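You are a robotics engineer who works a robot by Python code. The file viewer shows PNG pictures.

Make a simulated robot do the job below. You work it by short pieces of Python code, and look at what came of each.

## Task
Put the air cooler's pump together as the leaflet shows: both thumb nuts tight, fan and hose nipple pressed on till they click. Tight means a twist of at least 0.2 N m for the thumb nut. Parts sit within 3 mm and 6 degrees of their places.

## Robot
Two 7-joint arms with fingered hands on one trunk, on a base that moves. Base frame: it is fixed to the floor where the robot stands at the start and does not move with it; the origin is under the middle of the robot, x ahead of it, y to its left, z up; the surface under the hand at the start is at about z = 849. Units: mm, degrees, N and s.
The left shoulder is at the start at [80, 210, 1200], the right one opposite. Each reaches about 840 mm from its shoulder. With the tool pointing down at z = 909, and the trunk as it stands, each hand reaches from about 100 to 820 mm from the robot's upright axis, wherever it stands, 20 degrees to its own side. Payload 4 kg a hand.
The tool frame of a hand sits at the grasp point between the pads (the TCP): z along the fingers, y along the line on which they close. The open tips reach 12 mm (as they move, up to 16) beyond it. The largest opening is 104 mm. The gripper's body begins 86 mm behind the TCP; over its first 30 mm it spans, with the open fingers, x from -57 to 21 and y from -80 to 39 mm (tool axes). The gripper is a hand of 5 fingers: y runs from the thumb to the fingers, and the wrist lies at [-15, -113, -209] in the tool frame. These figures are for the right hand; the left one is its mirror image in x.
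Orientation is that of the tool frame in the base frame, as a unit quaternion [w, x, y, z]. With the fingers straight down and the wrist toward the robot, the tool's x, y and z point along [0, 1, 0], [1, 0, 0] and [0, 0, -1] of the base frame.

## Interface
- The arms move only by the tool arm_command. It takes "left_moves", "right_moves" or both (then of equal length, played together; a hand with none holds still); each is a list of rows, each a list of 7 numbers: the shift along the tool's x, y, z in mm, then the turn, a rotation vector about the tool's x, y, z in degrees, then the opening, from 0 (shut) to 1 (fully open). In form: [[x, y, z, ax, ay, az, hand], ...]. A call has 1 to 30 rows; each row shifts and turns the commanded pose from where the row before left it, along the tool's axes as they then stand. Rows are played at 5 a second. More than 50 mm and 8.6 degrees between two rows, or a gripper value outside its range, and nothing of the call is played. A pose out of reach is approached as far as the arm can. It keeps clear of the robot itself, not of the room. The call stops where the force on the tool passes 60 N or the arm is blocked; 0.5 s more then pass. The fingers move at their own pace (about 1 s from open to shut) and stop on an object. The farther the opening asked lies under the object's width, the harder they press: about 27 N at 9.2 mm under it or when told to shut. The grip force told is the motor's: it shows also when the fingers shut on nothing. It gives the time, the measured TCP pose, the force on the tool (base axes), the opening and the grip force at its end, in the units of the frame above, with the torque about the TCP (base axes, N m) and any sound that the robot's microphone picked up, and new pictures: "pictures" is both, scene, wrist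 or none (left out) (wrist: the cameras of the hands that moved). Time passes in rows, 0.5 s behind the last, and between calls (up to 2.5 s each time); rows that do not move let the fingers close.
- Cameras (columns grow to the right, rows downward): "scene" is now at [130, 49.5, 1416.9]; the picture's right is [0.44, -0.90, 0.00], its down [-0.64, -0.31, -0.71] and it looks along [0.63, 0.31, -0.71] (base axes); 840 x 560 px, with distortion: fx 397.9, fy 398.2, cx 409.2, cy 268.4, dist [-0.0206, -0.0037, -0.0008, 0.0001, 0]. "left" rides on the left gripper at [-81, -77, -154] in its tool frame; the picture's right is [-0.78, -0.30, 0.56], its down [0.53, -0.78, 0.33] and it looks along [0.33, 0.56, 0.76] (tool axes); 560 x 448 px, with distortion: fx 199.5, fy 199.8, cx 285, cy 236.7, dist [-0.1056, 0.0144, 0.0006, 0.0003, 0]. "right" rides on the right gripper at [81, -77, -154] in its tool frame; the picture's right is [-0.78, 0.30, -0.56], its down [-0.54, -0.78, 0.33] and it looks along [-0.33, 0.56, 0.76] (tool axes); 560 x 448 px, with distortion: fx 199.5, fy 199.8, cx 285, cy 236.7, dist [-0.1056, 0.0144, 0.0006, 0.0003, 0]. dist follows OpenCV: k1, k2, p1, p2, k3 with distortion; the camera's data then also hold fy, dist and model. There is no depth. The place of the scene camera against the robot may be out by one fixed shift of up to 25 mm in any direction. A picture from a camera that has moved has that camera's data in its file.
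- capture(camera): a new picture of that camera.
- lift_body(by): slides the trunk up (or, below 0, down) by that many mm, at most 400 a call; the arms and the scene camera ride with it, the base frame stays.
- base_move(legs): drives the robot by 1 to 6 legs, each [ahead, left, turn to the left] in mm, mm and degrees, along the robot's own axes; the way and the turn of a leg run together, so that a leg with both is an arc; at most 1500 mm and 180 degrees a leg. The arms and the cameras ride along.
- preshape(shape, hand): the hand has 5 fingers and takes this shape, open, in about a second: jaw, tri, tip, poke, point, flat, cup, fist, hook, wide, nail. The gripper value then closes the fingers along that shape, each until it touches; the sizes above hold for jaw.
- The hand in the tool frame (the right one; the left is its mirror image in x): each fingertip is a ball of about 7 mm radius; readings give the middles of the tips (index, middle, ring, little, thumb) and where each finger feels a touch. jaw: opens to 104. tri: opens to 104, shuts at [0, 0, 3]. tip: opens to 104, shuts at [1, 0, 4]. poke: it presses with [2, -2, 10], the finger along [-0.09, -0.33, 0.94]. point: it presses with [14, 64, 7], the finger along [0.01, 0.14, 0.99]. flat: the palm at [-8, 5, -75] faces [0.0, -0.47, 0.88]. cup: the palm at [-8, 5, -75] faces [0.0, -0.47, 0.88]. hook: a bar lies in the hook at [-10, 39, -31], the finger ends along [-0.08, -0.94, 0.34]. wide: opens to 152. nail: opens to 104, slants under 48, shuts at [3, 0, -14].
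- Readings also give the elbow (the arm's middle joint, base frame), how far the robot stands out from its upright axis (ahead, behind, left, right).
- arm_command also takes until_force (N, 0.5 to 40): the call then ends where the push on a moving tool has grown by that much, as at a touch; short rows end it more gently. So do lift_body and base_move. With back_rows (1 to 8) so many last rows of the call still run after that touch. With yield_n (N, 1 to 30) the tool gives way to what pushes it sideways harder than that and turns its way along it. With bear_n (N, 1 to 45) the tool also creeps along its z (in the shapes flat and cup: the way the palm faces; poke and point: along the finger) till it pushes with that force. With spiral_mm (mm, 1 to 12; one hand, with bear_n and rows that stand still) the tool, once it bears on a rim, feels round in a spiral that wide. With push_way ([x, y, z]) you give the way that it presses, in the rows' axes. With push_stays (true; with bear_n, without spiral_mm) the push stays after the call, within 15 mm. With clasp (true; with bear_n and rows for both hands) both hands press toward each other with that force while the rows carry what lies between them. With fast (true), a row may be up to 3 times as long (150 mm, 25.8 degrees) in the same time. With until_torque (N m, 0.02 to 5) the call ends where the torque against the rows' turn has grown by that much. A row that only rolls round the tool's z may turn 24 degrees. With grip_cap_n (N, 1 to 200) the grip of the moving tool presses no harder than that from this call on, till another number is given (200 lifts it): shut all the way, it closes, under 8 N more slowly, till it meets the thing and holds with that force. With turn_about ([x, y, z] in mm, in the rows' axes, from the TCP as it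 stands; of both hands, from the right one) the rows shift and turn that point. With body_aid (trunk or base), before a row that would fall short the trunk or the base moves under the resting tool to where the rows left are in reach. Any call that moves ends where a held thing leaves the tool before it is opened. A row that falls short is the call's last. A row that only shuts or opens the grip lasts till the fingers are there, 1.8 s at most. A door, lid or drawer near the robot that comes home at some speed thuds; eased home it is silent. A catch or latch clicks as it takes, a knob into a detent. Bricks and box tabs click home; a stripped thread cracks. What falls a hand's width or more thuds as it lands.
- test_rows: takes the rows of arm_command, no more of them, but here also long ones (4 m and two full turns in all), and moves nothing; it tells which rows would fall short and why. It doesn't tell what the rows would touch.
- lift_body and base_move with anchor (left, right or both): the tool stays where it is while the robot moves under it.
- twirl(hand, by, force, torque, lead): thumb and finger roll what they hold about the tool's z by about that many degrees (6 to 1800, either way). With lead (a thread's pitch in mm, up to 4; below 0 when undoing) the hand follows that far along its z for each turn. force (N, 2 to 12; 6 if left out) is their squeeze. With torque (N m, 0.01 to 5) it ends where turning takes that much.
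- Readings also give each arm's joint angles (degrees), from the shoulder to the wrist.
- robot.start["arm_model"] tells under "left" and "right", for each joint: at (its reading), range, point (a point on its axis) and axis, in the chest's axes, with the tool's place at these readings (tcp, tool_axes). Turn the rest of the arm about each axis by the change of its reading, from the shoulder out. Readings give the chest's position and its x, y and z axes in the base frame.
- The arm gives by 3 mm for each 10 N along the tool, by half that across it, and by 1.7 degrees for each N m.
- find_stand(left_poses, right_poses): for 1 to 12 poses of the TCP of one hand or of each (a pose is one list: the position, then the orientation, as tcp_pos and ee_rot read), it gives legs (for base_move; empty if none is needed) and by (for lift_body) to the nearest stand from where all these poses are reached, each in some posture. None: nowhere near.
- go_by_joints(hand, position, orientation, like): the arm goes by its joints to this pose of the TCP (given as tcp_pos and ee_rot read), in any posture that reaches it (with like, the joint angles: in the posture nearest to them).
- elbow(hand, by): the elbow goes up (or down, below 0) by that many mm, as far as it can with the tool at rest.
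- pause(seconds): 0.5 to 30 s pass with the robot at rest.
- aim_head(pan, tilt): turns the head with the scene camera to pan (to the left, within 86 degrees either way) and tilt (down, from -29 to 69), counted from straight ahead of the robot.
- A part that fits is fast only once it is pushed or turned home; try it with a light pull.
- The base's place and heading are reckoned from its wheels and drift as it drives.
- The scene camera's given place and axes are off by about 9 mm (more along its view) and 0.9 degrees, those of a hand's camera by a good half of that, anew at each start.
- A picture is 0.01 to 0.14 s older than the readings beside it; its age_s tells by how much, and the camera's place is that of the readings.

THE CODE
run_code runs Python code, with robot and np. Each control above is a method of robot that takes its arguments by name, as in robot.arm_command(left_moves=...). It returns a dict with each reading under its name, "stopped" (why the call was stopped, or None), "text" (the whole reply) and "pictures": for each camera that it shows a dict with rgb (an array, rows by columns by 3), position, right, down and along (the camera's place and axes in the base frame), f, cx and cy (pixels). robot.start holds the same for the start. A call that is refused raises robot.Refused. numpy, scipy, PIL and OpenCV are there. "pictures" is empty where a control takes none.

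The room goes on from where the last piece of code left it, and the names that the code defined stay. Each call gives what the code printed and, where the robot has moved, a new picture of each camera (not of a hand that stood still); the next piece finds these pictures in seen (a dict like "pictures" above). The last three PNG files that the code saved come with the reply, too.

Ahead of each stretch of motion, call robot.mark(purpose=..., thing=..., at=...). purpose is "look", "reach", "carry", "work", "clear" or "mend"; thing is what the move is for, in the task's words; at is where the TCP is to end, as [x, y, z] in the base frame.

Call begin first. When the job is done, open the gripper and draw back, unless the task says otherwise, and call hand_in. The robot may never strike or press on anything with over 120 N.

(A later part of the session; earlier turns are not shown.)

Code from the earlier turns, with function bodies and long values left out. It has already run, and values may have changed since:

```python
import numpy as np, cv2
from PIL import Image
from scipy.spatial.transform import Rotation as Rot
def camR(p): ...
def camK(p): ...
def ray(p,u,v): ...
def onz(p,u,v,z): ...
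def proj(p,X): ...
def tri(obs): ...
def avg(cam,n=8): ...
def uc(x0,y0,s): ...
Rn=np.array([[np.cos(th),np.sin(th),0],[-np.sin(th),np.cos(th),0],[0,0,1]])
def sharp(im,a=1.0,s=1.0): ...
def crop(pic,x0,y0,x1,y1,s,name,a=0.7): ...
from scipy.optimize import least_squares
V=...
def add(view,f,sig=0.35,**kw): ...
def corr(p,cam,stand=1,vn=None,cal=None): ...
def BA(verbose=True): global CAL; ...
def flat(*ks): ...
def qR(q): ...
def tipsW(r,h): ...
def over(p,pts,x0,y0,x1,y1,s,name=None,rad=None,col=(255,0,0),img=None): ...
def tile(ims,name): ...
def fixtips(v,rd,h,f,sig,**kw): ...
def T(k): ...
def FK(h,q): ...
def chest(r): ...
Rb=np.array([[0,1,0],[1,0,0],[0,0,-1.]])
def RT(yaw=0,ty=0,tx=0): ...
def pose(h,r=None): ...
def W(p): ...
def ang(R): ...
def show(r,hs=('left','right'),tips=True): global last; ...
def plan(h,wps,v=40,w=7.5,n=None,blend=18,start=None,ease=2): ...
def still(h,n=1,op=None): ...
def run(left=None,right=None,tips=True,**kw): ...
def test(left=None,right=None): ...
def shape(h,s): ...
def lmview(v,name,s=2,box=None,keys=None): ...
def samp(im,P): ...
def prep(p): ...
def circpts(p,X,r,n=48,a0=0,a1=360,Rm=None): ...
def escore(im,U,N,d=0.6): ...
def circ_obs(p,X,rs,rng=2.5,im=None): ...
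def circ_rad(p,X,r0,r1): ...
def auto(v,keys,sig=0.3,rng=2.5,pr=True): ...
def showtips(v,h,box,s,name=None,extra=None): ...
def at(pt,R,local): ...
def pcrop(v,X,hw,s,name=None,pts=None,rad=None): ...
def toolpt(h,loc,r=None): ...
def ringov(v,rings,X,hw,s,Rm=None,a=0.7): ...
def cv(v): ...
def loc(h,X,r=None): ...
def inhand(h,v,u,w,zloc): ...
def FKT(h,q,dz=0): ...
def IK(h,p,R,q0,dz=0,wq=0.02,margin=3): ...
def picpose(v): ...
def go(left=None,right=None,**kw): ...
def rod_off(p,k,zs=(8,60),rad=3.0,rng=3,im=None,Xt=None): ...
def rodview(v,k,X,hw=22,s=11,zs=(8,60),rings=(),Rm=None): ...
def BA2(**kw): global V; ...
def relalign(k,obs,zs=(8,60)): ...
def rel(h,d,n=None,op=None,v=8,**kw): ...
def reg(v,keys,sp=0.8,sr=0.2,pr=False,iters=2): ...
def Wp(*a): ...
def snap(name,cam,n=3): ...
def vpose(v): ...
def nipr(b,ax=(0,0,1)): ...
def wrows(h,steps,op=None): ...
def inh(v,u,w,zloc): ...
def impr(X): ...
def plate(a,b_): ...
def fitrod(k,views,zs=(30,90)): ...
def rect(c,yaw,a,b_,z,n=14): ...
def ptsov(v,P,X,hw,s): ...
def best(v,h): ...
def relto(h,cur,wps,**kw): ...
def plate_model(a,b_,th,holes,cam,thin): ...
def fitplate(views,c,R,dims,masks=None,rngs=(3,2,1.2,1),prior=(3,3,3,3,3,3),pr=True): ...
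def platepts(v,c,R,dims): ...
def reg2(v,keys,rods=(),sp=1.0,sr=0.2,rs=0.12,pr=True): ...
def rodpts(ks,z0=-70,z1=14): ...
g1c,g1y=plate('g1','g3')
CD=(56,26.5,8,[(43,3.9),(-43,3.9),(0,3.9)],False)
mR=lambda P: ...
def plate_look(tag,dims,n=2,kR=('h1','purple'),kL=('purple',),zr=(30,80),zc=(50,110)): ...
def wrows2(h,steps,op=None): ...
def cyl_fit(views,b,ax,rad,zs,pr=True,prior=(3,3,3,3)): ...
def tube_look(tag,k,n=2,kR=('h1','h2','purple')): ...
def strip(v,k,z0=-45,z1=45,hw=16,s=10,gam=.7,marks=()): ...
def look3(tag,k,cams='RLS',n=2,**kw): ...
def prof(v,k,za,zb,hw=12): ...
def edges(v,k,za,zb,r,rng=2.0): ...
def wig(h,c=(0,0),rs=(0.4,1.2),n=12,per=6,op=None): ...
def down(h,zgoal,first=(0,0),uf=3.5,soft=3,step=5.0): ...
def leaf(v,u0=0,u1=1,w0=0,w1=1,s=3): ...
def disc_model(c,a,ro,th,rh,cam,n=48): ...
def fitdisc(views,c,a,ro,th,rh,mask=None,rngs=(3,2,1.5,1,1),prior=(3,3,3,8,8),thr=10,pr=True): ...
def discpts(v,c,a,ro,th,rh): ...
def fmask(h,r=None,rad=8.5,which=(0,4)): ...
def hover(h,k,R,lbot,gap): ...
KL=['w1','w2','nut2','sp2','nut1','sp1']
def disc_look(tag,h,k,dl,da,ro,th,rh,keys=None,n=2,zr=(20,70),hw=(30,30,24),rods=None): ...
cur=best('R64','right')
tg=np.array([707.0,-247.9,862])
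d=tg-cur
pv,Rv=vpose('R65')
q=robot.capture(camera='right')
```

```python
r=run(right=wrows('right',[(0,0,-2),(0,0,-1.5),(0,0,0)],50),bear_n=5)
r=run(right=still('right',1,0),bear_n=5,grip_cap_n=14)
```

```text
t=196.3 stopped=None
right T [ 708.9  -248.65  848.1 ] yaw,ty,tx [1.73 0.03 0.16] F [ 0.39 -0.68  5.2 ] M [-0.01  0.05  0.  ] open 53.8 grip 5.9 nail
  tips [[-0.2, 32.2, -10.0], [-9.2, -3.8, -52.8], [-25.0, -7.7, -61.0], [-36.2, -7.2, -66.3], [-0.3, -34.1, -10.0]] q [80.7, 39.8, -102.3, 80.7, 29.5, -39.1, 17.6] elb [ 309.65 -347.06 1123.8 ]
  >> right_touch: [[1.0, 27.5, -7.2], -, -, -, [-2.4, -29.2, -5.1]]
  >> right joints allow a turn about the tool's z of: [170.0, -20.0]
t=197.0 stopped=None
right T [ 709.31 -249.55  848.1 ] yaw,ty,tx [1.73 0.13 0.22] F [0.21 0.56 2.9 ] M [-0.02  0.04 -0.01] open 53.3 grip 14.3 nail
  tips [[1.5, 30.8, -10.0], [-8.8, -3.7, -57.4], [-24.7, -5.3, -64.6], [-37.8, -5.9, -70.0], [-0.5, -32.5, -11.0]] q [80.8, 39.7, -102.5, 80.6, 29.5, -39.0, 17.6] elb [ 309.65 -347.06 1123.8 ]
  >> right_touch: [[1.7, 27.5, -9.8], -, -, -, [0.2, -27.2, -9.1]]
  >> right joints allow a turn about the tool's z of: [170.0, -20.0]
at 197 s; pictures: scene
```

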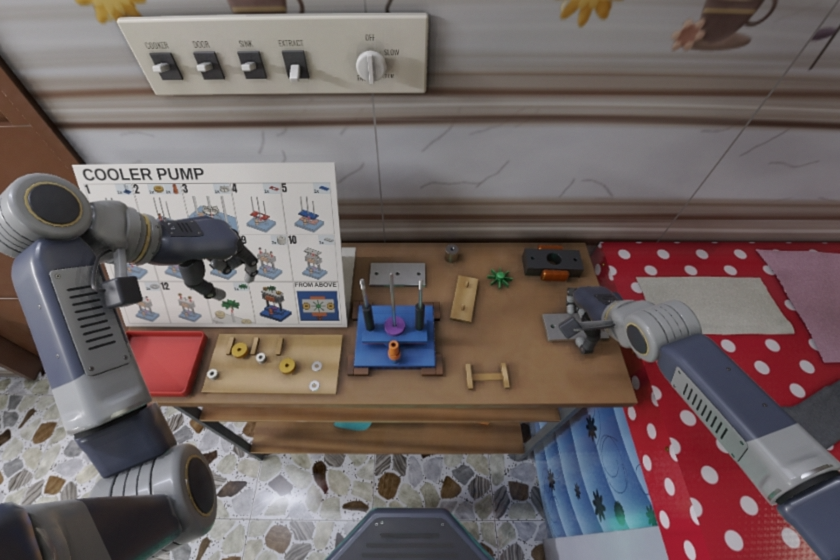

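```python
robot.mark(purpose='carry',thing='first grey plate onto the rods',at=W([684.3,86.5,1062]))
r=go(right=wrows('right',[(0,0,5),(0,0,9),(0,0,12),(0,0,12)]))
snap('R66','right',3); reg('R66',['rotor','st1','h3','stC','h2'])
pv,Rv=vpose('R66'); print(pv,ang(Rv))
Image.fromarray(crop(V['R66'][0],200,190,360,350,6,None)).save('a.png')
```

```text
t=198.3 stopped=None
right T [ 707.87 -248.27  882.9 ] yaw,ty,tx [1.57 0.22 0.29] F [ 0.78 -0.19 -0.9 ] M [-0.   -0.01 -0.03] open 52.9 grip 14.2 nail
  tips [[1.4, 30.2, -10.5], [-9.3, -1.7, -59.8], [-25.0, -5.2, -64.9], [-37.8, -5.9, -70.0], [0.8, -31.5, -10.6]] q [81.8, 41.9, -101.0, 87.1, 30.7, -44.9, 18.4] elb [ 306.72 -353.22 1130.  ]
  >> right_touch: [[-3.1, 26.7, -4.4], -, -, -, [-2.5, -26.7, -2.5]]
  >> right joints allow a turn about the tool's z of: [180.0, -160.0]
R66 reg [-0.73  0.43  0.24  0.11 -0.04  0.01] med 0.35 [('rotor', 0.8)]
[ 706.46 -246.61  884.14] [1.72 0.1  0.27]
at 198 s; pictures: scene, right, a.png
```

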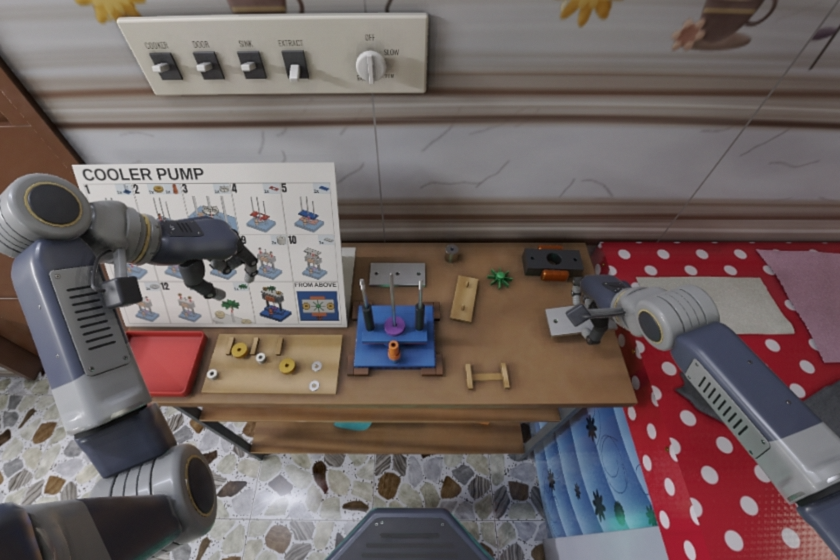

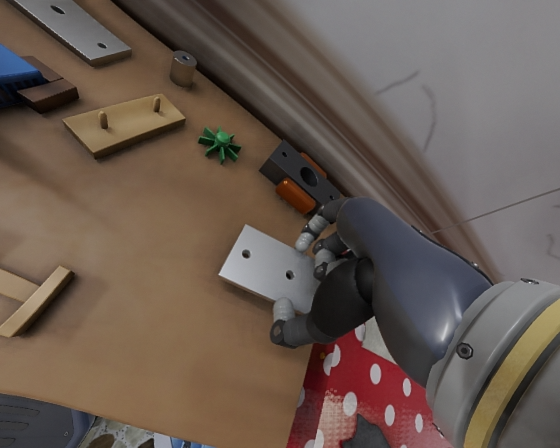

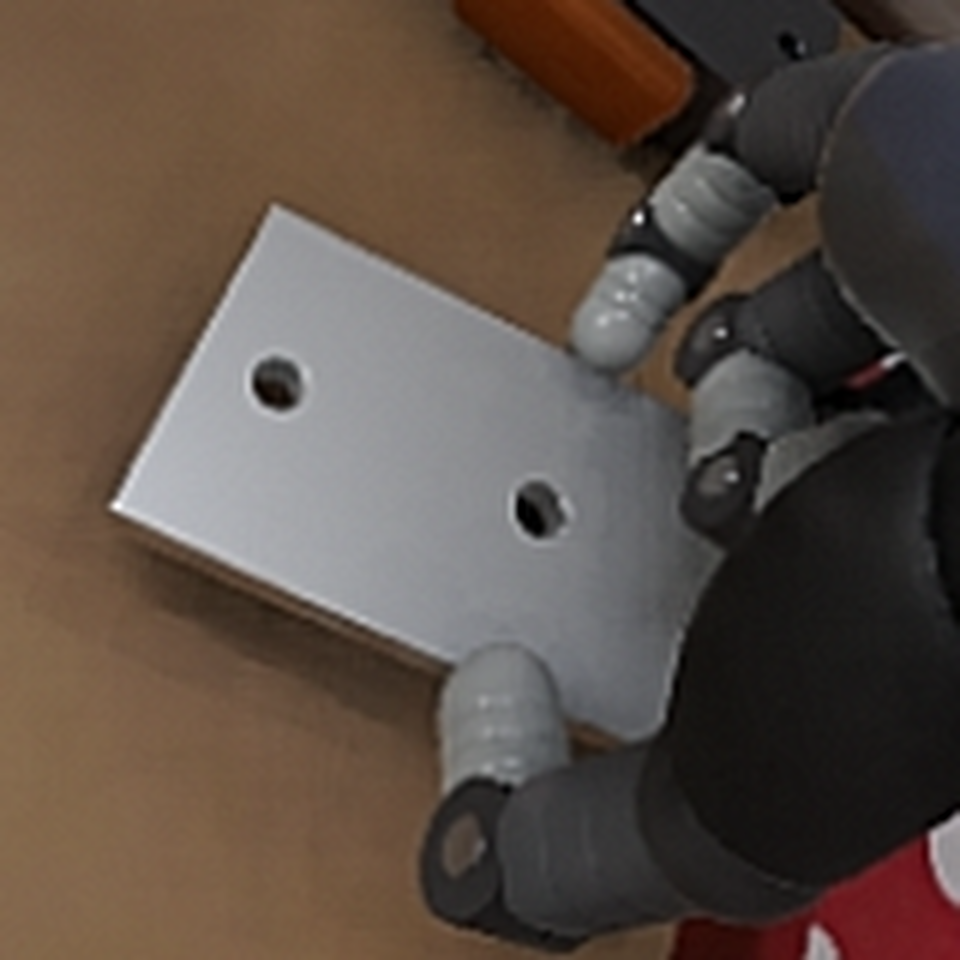

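```python
snap('S66','scene',3); snap('L66','left',3)
reg('S66',KL+['st1','rotor','h1','h3']); reg('L66',KL+['rotor'])
u=uc(200,190,6); pc=cv('R66')
obs={(26.5,56,0):(273,204),(-26.5,56,0):(109,507),(0,43,0):(276,383),(0,0,0):(539,510)}
def f(x):
    R_=Rot.from_rotvec(np.radians(x[3:])).as_matrix(); return np.r_[np.ravel([proj(pc,Rn.T@(x[:3]+R_@np.array(k)))[0]-u(*o) for k,o in obs.items()])]
s=least_squares(f,[707,-247,889,-8,0,1.5]); print(s.x,s.fun)
c0=s.x[:3];R0_=Rot.from_rotvec(np.radians(s.x[3:])).as_matrix()
m0=fmask('right')
mk={'R66':lambda P:(P[:,1]>-12)&m0('R66',c0+P@R0_.T)&~((P[:,0]<-26)),'S66':lambda P:P[:,1]>35,'L66':lambda P:P[:,1]>-60}
c1,R1=fitplate(['R66'],c0,R0_,CD,mk); print(Rv.T@(c1-pv))
tile([ptsov('R66',platepts('R66',c1,R1,CD),Wp(*c1),72,5),ptsov('S66',platepts('S66',c1,R1,CD),Wp(*c1),44,8)],'a.png')
tile([ptsov('L66',platepts('L66',c1,R1,CD),Wp(*c1),30,14)],'b.png')
```

```text
S66 reg [-0.63 -0.13  1.3  -0.04  0.02  0.01] med 0.22 []
L66 reg [-1.99  0.44  0.01 -0.01  0.12  0.  ] med 0.31 [('rotor', 1.0)]
[ 707.87 -245.89  888.59  -12.72   -2.14    1.66] [-0.05 -0.01 -0.16 -0.03  0.29  0.14 -0.07 -0.09]
fit c [ 708.05 -246.11  888.28] rot(n,t,z) [-12.19  -1.95   1.77] npts [50] med 0.10
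[ 0.45  1.59 -4.14]
R66 crop 217 202 5
S66 crop 535 273 8
L66 crop 337 29 14
at 198 s; pictures: a.png, b.png
```

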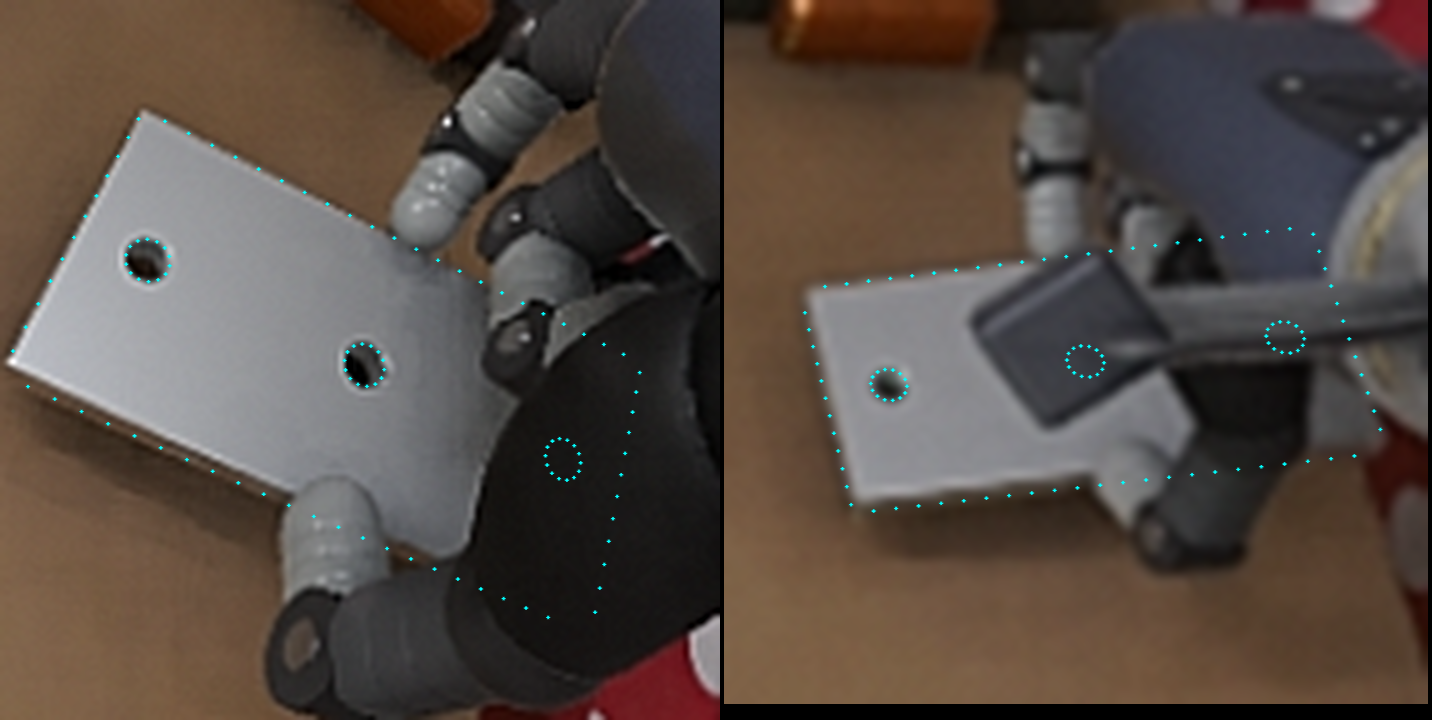

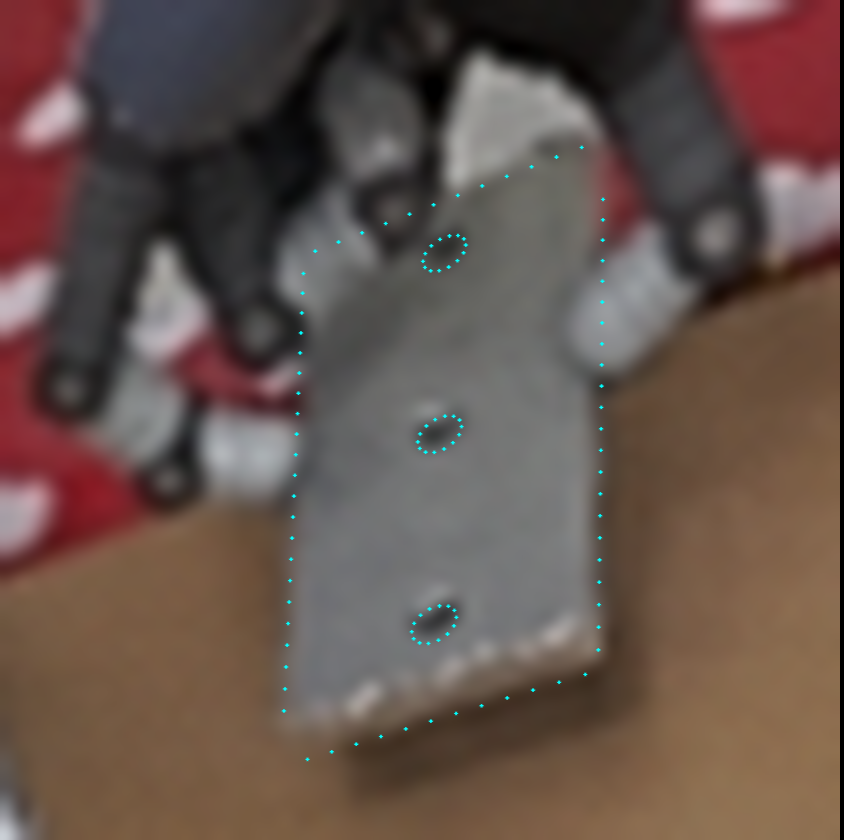

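```python
def ortho(v,n0,n1,t0,t1,z,s=6,grid=10):
    p=cv(v); ns=np.arange(n1,n0,-1/s); ts=np.arange(t1,t0,-1/s)
    P=np.stack([*np.meshgrid(ns,ts,indexing='ij'),np.full((len(ns),len(ts)),z)],-1).reshape(-1,3)@Rn
    U=proj(p,P).reshape(len(ns),len(ts),2).astype(np.float32); im=cv2.remap(sharp(p['rgb'],.5),U[...,0],U[...,1],cv2.INTER_CUBIC)
    for n_ in range(int(np.ceil(n0/grid))*grid,int(n1),grid):
        for t_ in range(int(np.ceil(t0/grid))*grid,int(t1),grid):
            cv2.circle(im,(int((t1-t_)*s),int((n1-n_)*s)),2 if n_%50==0 and t_%50==0 else 1,(255,0,0) if n_%50==0 and t_%50==0 else (0,255,255),-1)
    return im
tile([ortho('R60',570,655,-140,-5,862.8,5),ortho('S66',570,655,-140,-5,862.8,5)],'a.png')
tile([ortho('R59',570,655,-140,-5,862.8,5),ortho('L66',570,655,-140,-5,862.8,5)],'b.png')
```

```text
at 198 s; pictures: a.png, b.png
```

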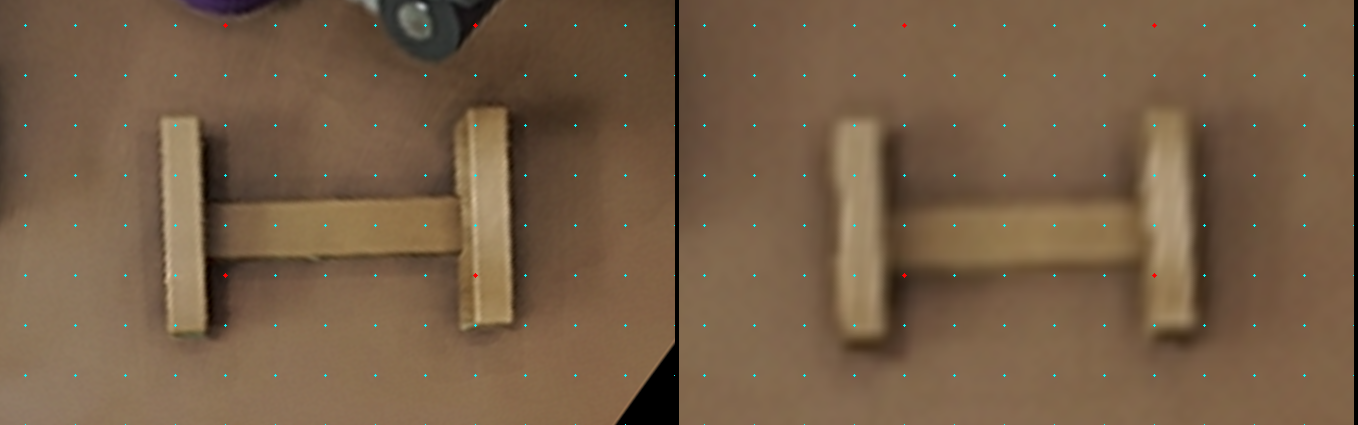

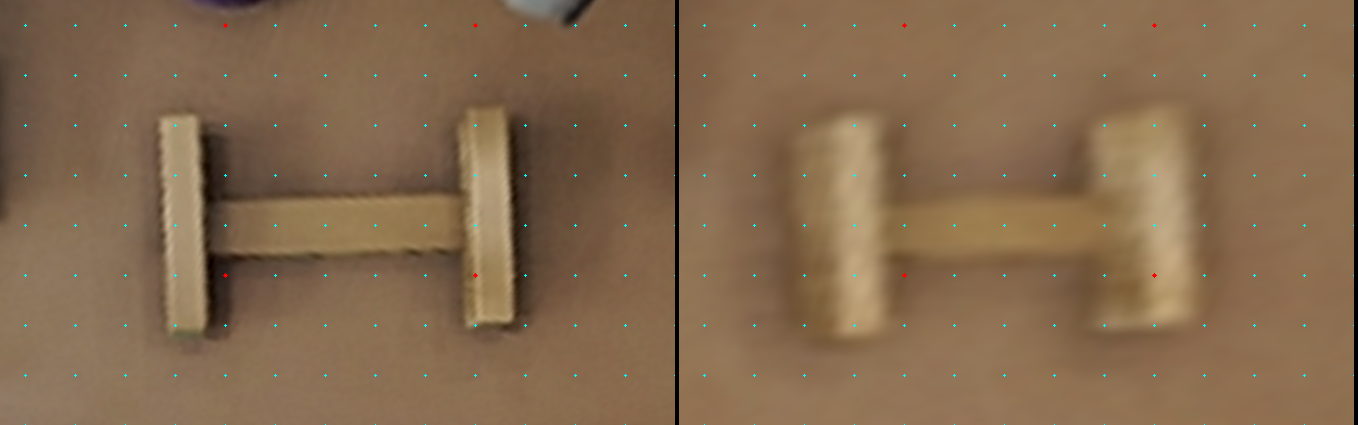

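```python
st=np.array([609.4,-72.9,880.]); Rs=RT(1.6)
robot.mark(purpose='mend',thing='first grey plate onto the empty stand, for a safe grip',at=W([609.4,-72.9,867]))
rows=plan('right',[([690,-220,894],Rs),([st[0]+4,st[1]-7,893],Rs),(st,Rs)],v=22,blend=10,ease=3)
print(len(rows)); r=go(right=rows)
snap('R67','right',2)
Image.fromarray(crop(V['R67'][0],200,190,360,350,6,None)).save('a.png')
```

```text
13
t=201.2 stopped=None
right T [609.95 -71.52 880.  ] yaw,ty,tx [ 1.47 -0.06 -0.32] F [ 0.9  -0.44 -0.4 ] M [-0.01  0.01  0.  ] open 53.2 grip 13.8 nail
  tips [[1.5, 30.1, -10.5], [-9.3, -1.7, -59.8], [-25.5, -3.7, -66.2], [-37.8, -5.9, -70.0], [0.8, -31.5, -10.6]] q [86.2, 30.7, -130.8, 105.5, -7.0, -60.3, 54.8] elb [ 292.2 -314.3 1099.6]
  >> right_touch: [[-3.9, 27.0, -4.5], -, -, -, [-2.4, -27.0, -1.8]]
  >> right joints allow a turn about the tool's z of: [110.0, -60.0]
at 201 s; pictures: scene, right, a.png
```

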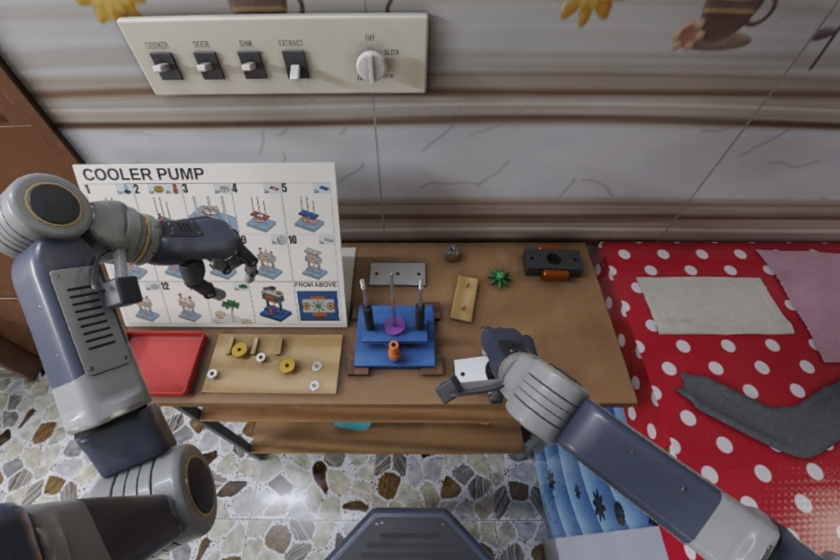

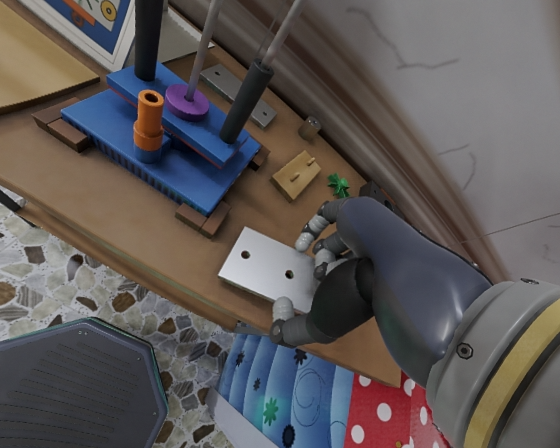

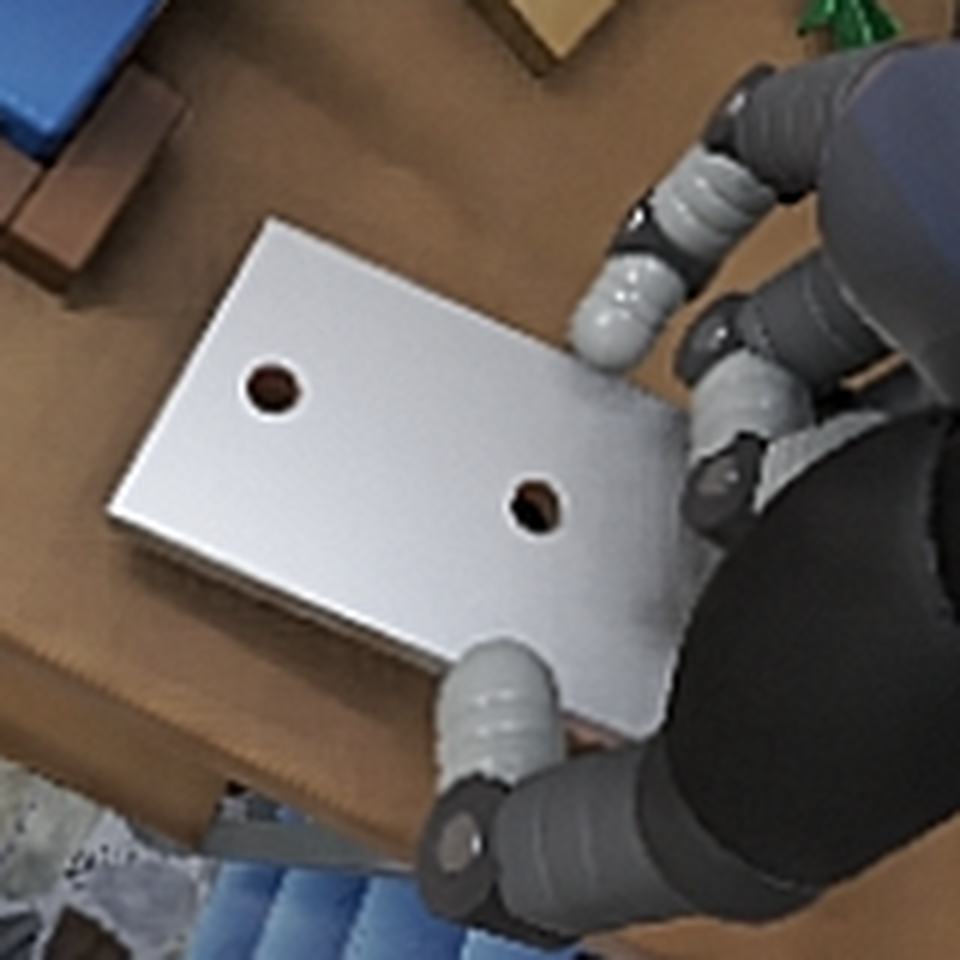

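```python
r=go(right=wrows('right',[(-0.4,-1,-3),(0,0,-3),(0,0,-3),(0,0,-2.5),(0,0,-2),(0,0,-1.5)]),until_force=4.5)
snap('R68','right',1)
Image.fromarray(crop(V['R68'][0],200,190,360,350,6,None)).save('a.png')
```

```text
t=202.9 stopped=None
right T [609.87 -72.02 864.  ] yaw,ty,tx [ 1.47  0.03 -0.25] F [ 0.55 -0.53 -1.1 ] M [-0.03 -0.01 -0.04] open 52.8 grip 14.1 nail
  tips [[1.5, 30.1, -10.5], [-9.3, -1.7, -59.8], [-25.5, -3.7, -66.2], [-37.8, -5.9, -70.0], [0.6, -29.5, -11.0]] q [86.4, 30.5, -131.8, 102.9, -7.9, -57.7, 56.0] elb [ 294.61 -314.13 1097.1 ]
  >> right_touch: [[-2.2, 28.5, -3.7], -, -, -, [-1.4, -25.7, -3.9]]
  >> right joints allow a turn about the tool's z of: [110.0, -60.0]
at 203 s; pictures: scene, right, a.png
```

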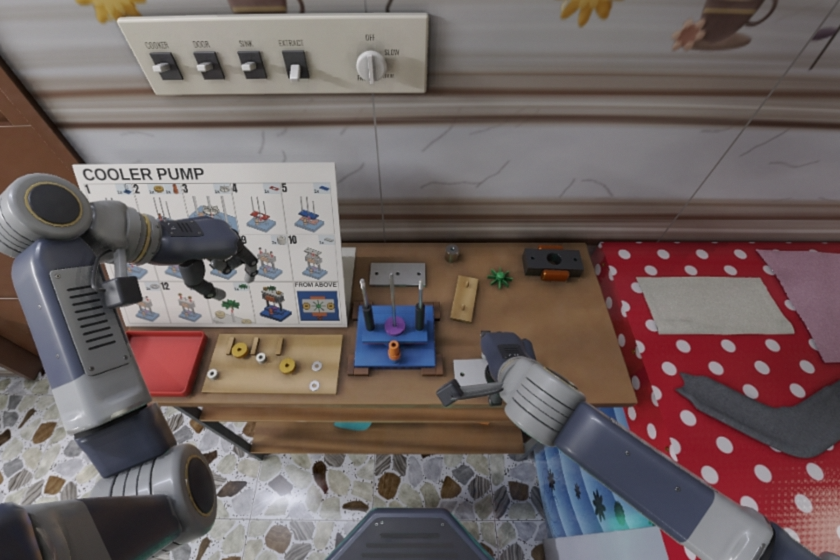

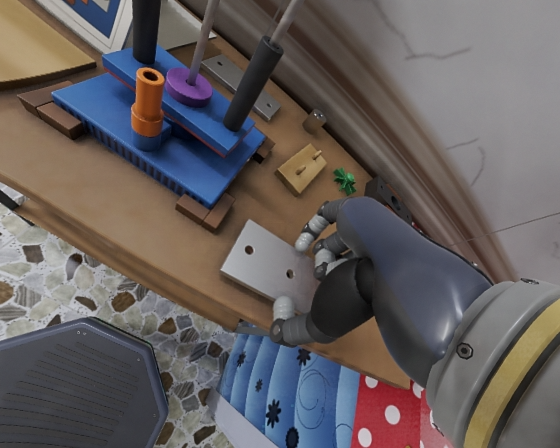

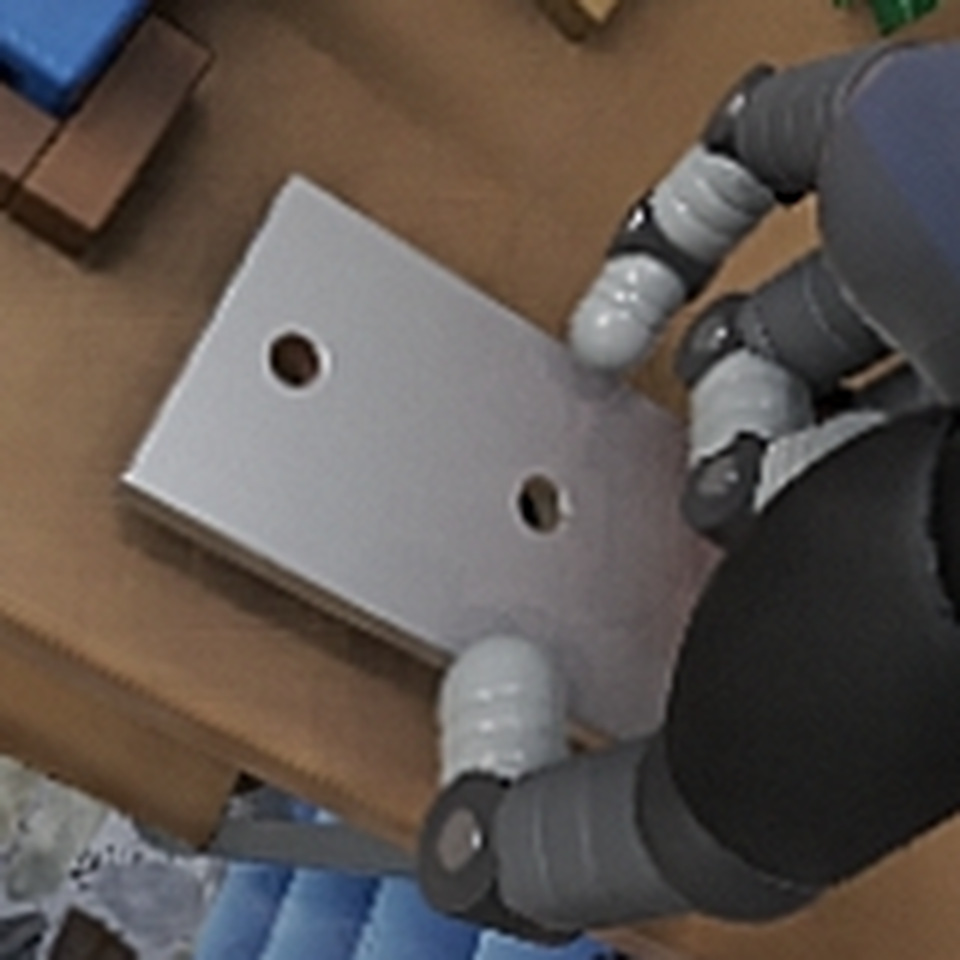

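```python
r=go(right=wrows('right',[(0,0,-1.5),(0,0,-1.5),(0,0,-1)]),until_force=3)
r=go(right=wrows('right',[(0,0,0.5)],64)+wrows('right',[(0,0,8),(0,0,10),(0,0,4)],80),tips=False)
r=shape('right','tri')
snap('R69','right',3); snap('S69','scene',2); snap('L69','left',2)
Image.fromarray(crop(V['R69'][0],180,190,360,370,5,None)).save('a.png')
```

```text
t=204.2 stopped=stopped in row 3 (right hand): the force on the tool changed by as much as was asked; the commanded pose now lies on the row's line, as far along as the tool got
right T [610.72 -74.05 863.5 ] yaw,ty,tx [ 1.47  0.03 -0.25] F [-0.05 -0.41 -1.3 ] M [ 0.03 -0.01  0.03] open 52.7 grip 14.0 nail
  tips [[1.5, 30.1, -10.5], [-9.3, -1.7, -59.8], [-25.5, -3.7, -66.2], [-37.8, -5.9, -70.0], [0.6, -29.5, -11.0]] q [86.3, 30.5, -131.8, 102.5, -8.1, -57.4, 56.2] elb [ 294.61 -314.13 1097.1 ]
  >> right_touch: [[-2.1, 27.6, -4.1], -, -, -, [-1.8, -25.2, -3.2]]
  >> right joints allow a turn about the tool's z of: [110.0, -60.0]
  >> stopped in row 3 (right hand): the force on the tool changed by as much as was asked; the commanded pose now lies on the row's line, as far along as the tool got
t=206.1 stopped=None
right T [608.33 -73.58 884.2 ] yaw,ty,tx [ 1.47 -0.06 -0.32] F [-0.24 -0.66 -0.1 ] M [-0.03 -0.01  0.  ] open 80.4 grip 0.0 nail
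  >> right joints allow a turn about the tool's z of: [110.0, -60.0]
t=207.0 stopped=None
right T [608.39 -73.71 884.  ] yaw,ty,tx [ 1.47 -0.06 -0.32] F [-0.83 -0.22  0.4 ] M [0. 0. 0.] open 98.4 grip 0.0 tri
  tips [[8.9, 58.4, 3.2], [-9.5, 56.1, 4.0], [-25.1, -6.9, -56.0], [-36.9, -8.4, -62.1], [-0.4, -59.4, 1.5]] q [85.9, 31.1, -130.4, 106.5, -6.4, -61.0, 54.6] elb [ 296.3  -315.62 1101.5 ]
at 207 s; pictures: scene, right, a.png
```

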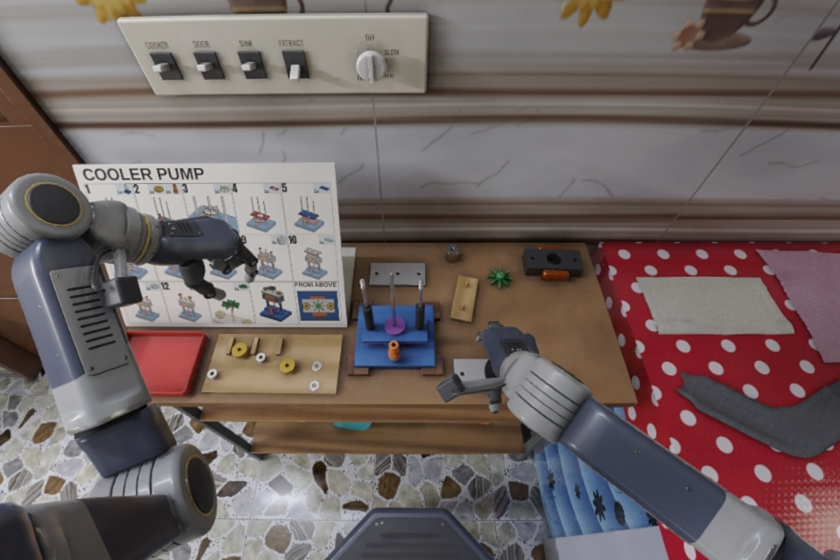

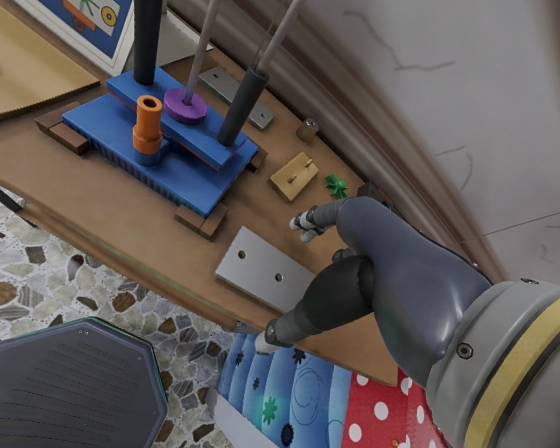

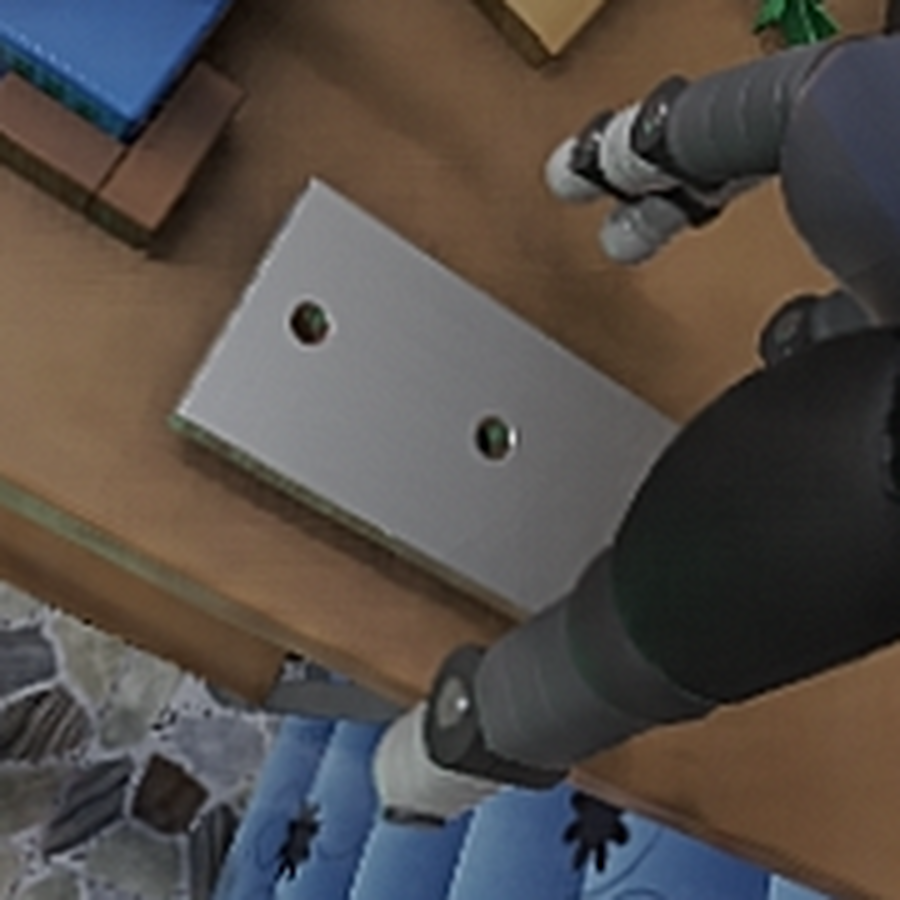

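```python
reg2('R69',['h1','h3','rotor'],[]); reg('S69',KL+['st1','rotor','h1','h3']); reg('L69',KL+['rotor'])
pv,Rv=vpose('R69'); print(pv,ang(Rv))
u=uc(180,190,5); pc=cv('R69')
obs={(26.5,56,0):(315,177),(-26.5,56,0):(177,412),(0,43,0):(311,323),(0,0,0):(494,438)}
s=least_squares(f,[611,-72,869,0,0,1.5]); print(s.x,s.fun)
c0=s.x[:3];R0_=Rot.from_rotvec(np.radians([0,0,s.x[5]])).as_matrix()
mk={'R69':lambda P:(P[:,1]>-25)&(P[:,0]>-26),'S69':lambda P:(P[:,1]>35)&(P[:,0]>0),'L69':lambda P:P[:,1]<50}
c1,R1=fitplate(['R69','L69'],c0,R0_,CD,mk,prior=(3,3,3,.5,.5,3)); print(Rv.T@(c1-pv))
tile([ptsov('R69',platepts('R69',c1,R1,CD),Wp(*c1)+Wp(-10,35,0),40,11),ptsov('L69',platepts('L69',c1,R1,CD),Wp(*c1),30,12)],'a.png')
```

```text
R69 reg [-0.02  0.35  0.64  0.24 -0.04  0.04] med 0.26 [] rods []
S69 reg [-0.3  -0.08  0.56 -0.03  0.03  0.02] med 0.27 [('rotor', 1.5)]
L69 reg [-0.15  0.05 -0.22  0.02  0.4   0.15] med 0.37 []
[609.   -71.85 883.68] [ 1.62  0.28 -0.25]
[612.34 -71.69 867.43   0.08  -1.27   0.19] [-0.   -0.04  0.01 -0.04 -0.02  0.09  0.01 -0.01]
fit c [611.6  -71.15 868.9 ] rot(n,t,z) [-0.09  0.12  0.16] npts [51, 96] med 0.13
[ 0.55  2.56 14.79]
R69 crop 204 227 11
L69 crop 378 74 12
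at 207 s; pictures: a.png
```

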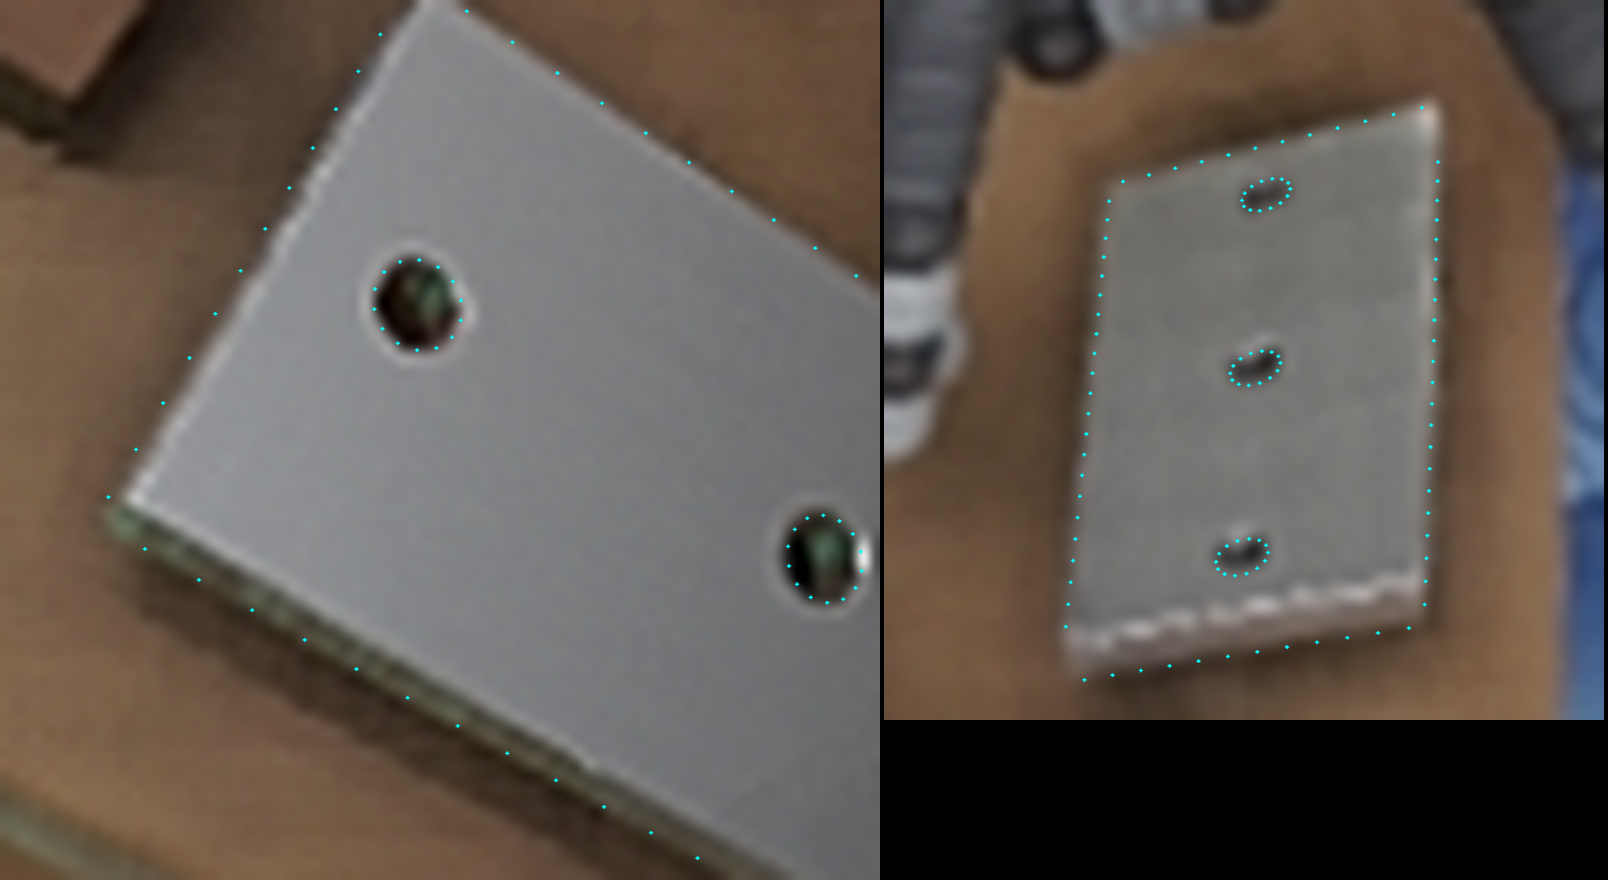

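```python
robot.mark(purpose='reach',thing='first grey plate',at=W([611.5,-71.2,867.7]))
cur=best('R69','right'); d=np.array([611.5,-71.3,867.7])-cur; print(d)
r=go(right=wrows2('right',[(d[0]*.5,d[1]*.5,d[2]*.4,0,0,-0.7)],80)+wrows2('right',[(d[0]*.5,d[1]*.5,d[2]*.4,0,0,-0.6),(0,0,d[2]*.2)],64))
r=run(right=still('right',1,0),grip_cap_n=12)
robot.mark(purpose='carry',thing='first grey plate onto the rods',at=W([684.3,87,1072]))
r=go(right=wrows('right',[(0,0,6),(0,0,12),(0,0,16)]))
snap('R70','right',3); snap('L70','left',2)
Image.fromarray(crop(V['R70'][0],180,190,360,370,5,None)).save('a.png')
```

```text
[  2.72   1.2  -16.09]
t=208.1 stopped=None
right T [611.94 -72.47 870.5 ] yaw,ty,tx [0.07 0.   0.  ] F [-0.02  0.22 -0.2 ] M [-0.01 -0.01  0.01] open 65.4 grip 0.0 tri
  tips [[9.2, 35.7, 3.5], [-9.2, 37.0, 4.2], [-25.1, -6.9, -56.0], [-36.1, -8.2, -62.4], [-0.2, -40.2, 3.5]] q [85.8, 29.5, -130.8, 103.3, -8.5, -59.8, 56.6] elb [ 297.11 -308.87 1096.2 ]
  >> right joints allow a turn about the tool's z of: [100.0, -60.0]
t=209.4 stopped=None
right T [612.  -72.6 870.5] yaw,ty,tx [ 0.07  0.07 -0.09] F [1.02 0.15 0.5 ] M [-0.02 -0.05 -0.01] open 48.1 grip 11.8 tri
  tips [[8.9, 30.9, 4.7], [-9.5, 30.3, 3.9], [-24.8, -6.9, -60.1], [-36.2, -8.1, -64.7], [0.1, -32.7, 2.9]] q [85.8, 29.5, -130.8, 103.3, -8.5, -59.8, 56.6] elb [ 293.73 -312.2  1096.1 ]
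  >> left_mean force: [0.15, 0.23, -0.1]
  >> right_mean force: [0.01, -0.01, 0.16]
  >> right_touch: [[8.6, 25.4, 3.0], [-8.4, 25.5, 3.1], -, -, [-0.5, -28.4, 3.0]]
  >> right joints allow a turn about the tool's z of: [100.0, -60.0]
t=210.7 stopped=None
right T [611.96 -72.16 903.8 ] yaw,ty,tx [ 0.07  0.07 -0.09] F [-0.15 -0.69 -0.8 ] M [ 0.04 -0.04  0.  ] open 47.7 grip 12.2 tri
  tips [[8.9, 30.9, 4.7], [-9.5, 30.3, 3.9], [-24.9, -5.0, -64.1], [-37.5, -5.9, -70.0], [0.1, -32.7, 2.9]] q [84.9, 30.2, -127.9, 109.3, -5.8, -65.5, 53.7] elb [ 296.94 -312.76 1097.6 ]
  >> right_touch: [[8.7, 26.4, 4.4], [-8.6, 26.0, 3.9], -, -, [-0.5, -28.2, 2.7]]
  >> right joints allow a turn about the tool's z of: [110.0, -60.0]
at 211 s; pictures: scene, right, a.png
```

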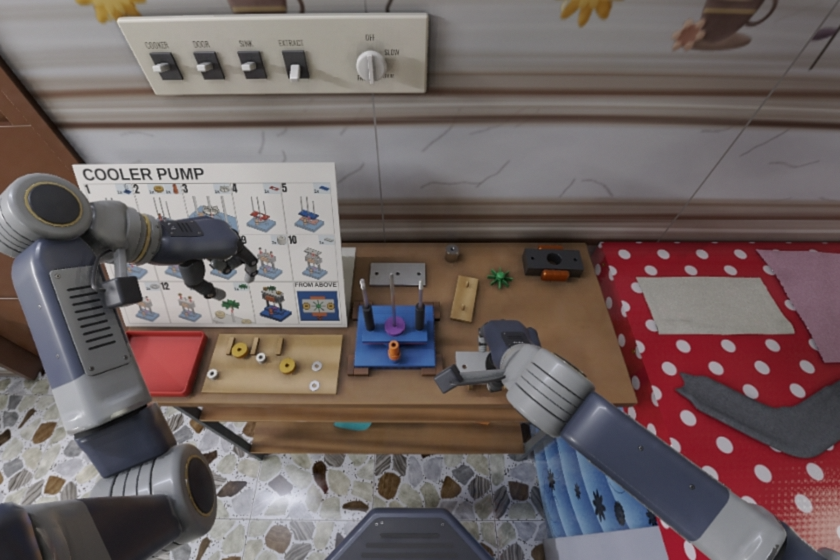

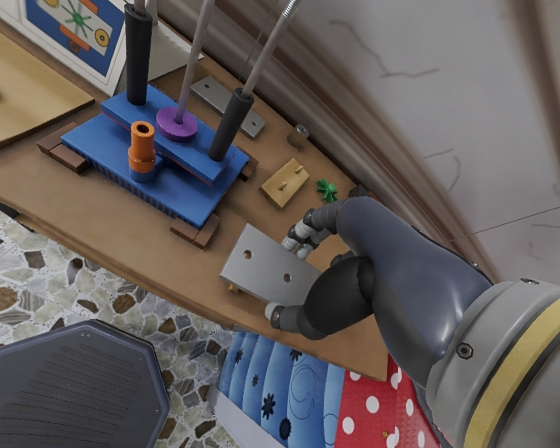

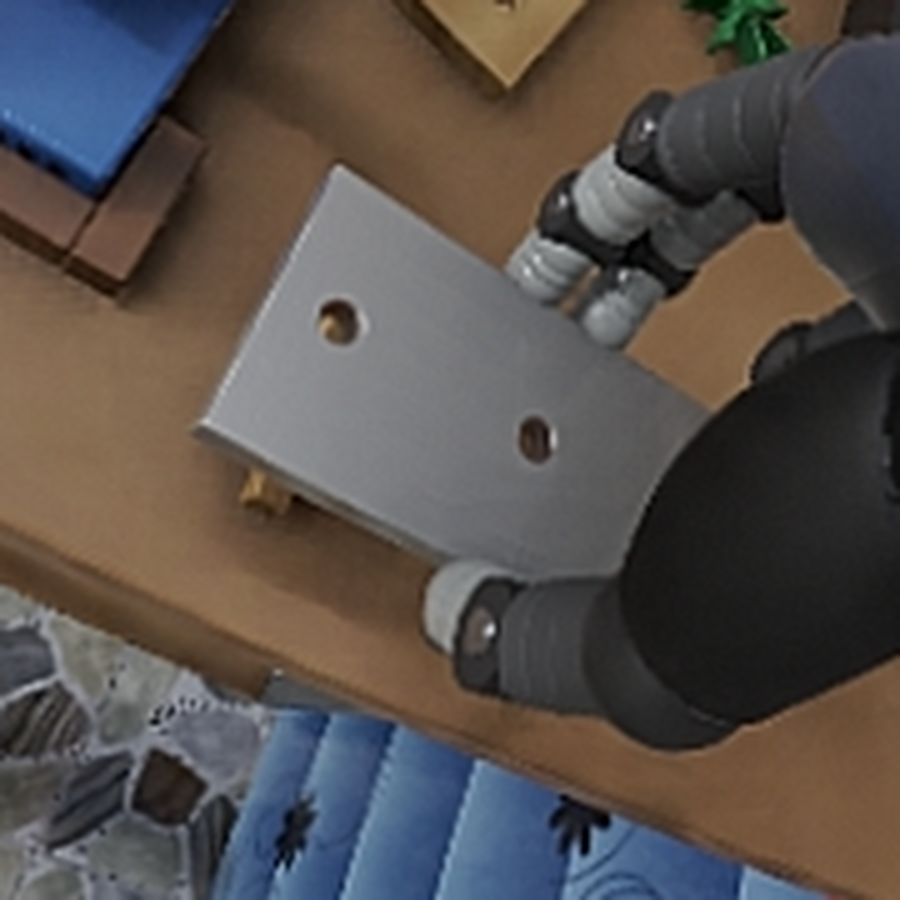

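```python
reg2('R70',['h1','h3','rotor'],[]); reg('L70',KL+['rotor'])
pv,Rv=vpose('R70'); print(pv,ang(Rv))
u=uc(180,190,5); pc=cv('R70')
obs={(26.5,56,0):(340,163),(-26.5,56,0):(203,424),(0,43,0):(341,321),(0,0,0):(536,440)}
s=least_squares(f,[611,-72,903,0,0,0]); print(s.x,s.fun)
c0=s.x[:3];R0_=Rot.from_rotvec(np.radians(s.x[3:])).as_matrix()
PD=(56,26.5,7.5,[(43,3.9),(-43,3.9),(0,3.9)],False)
mRp=lambda P:(P[:,1]>-12)&~((P[:,0]<-26)&(P[:,1]<14))&~((P[:,0]>26)&(P[:,1]<16))
mk={'R70':mRp,'L70':lambda P:(np.abs(P[:,1])>16)|(np.abs(P[:,0])<20)}
c1,R1=fitplate(['R70','L70'],c0,R0_,PD,mk,prior=(3,3,3,3,3,3)); cl,Rl=Rv.T@(c1-pv),Rv.T@R1; print(cl,Rot.from_matrix(Rb@Rl).as_rotvec(degrees=True))
tile([ptsov('R70',platepts('R70',c1,R1,PD),Wp(*c1)+Wp(0,15,0),55,8),ptsov('L70',platepts('L70',c1,R1,PD),Wp(*c1),30,12)],'a.png')
```

```text
R70 reg [-0.42  0.28 -0.03  0.14  0.17  0.05] med 0.33 [] rods []
L70 reg [-0.1   0.   -0.24  0.02  0.42  0.13] med 0.36 []
[612.04 -70.23 902.79] [0.09 0.13 0.16]
[612.45 -71.26 901.29   1.32  -0.51   0.52] [-0.06 -0.08 -0.04 -0.1   0.11  0.24 -0.01 -0.05]
fit c [610.84 -69.95 903.7 ] rot(n,t,z) [ 0.42  0.84 -0.08] npts [42, 94] med 0.19
[ 0.28 -1.2  -0.91] [ 0.29  0.68 -0.17]
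R70 crop 218 215 8
L70 crop 376 59 12
at 211 s; pictures: a.png
```

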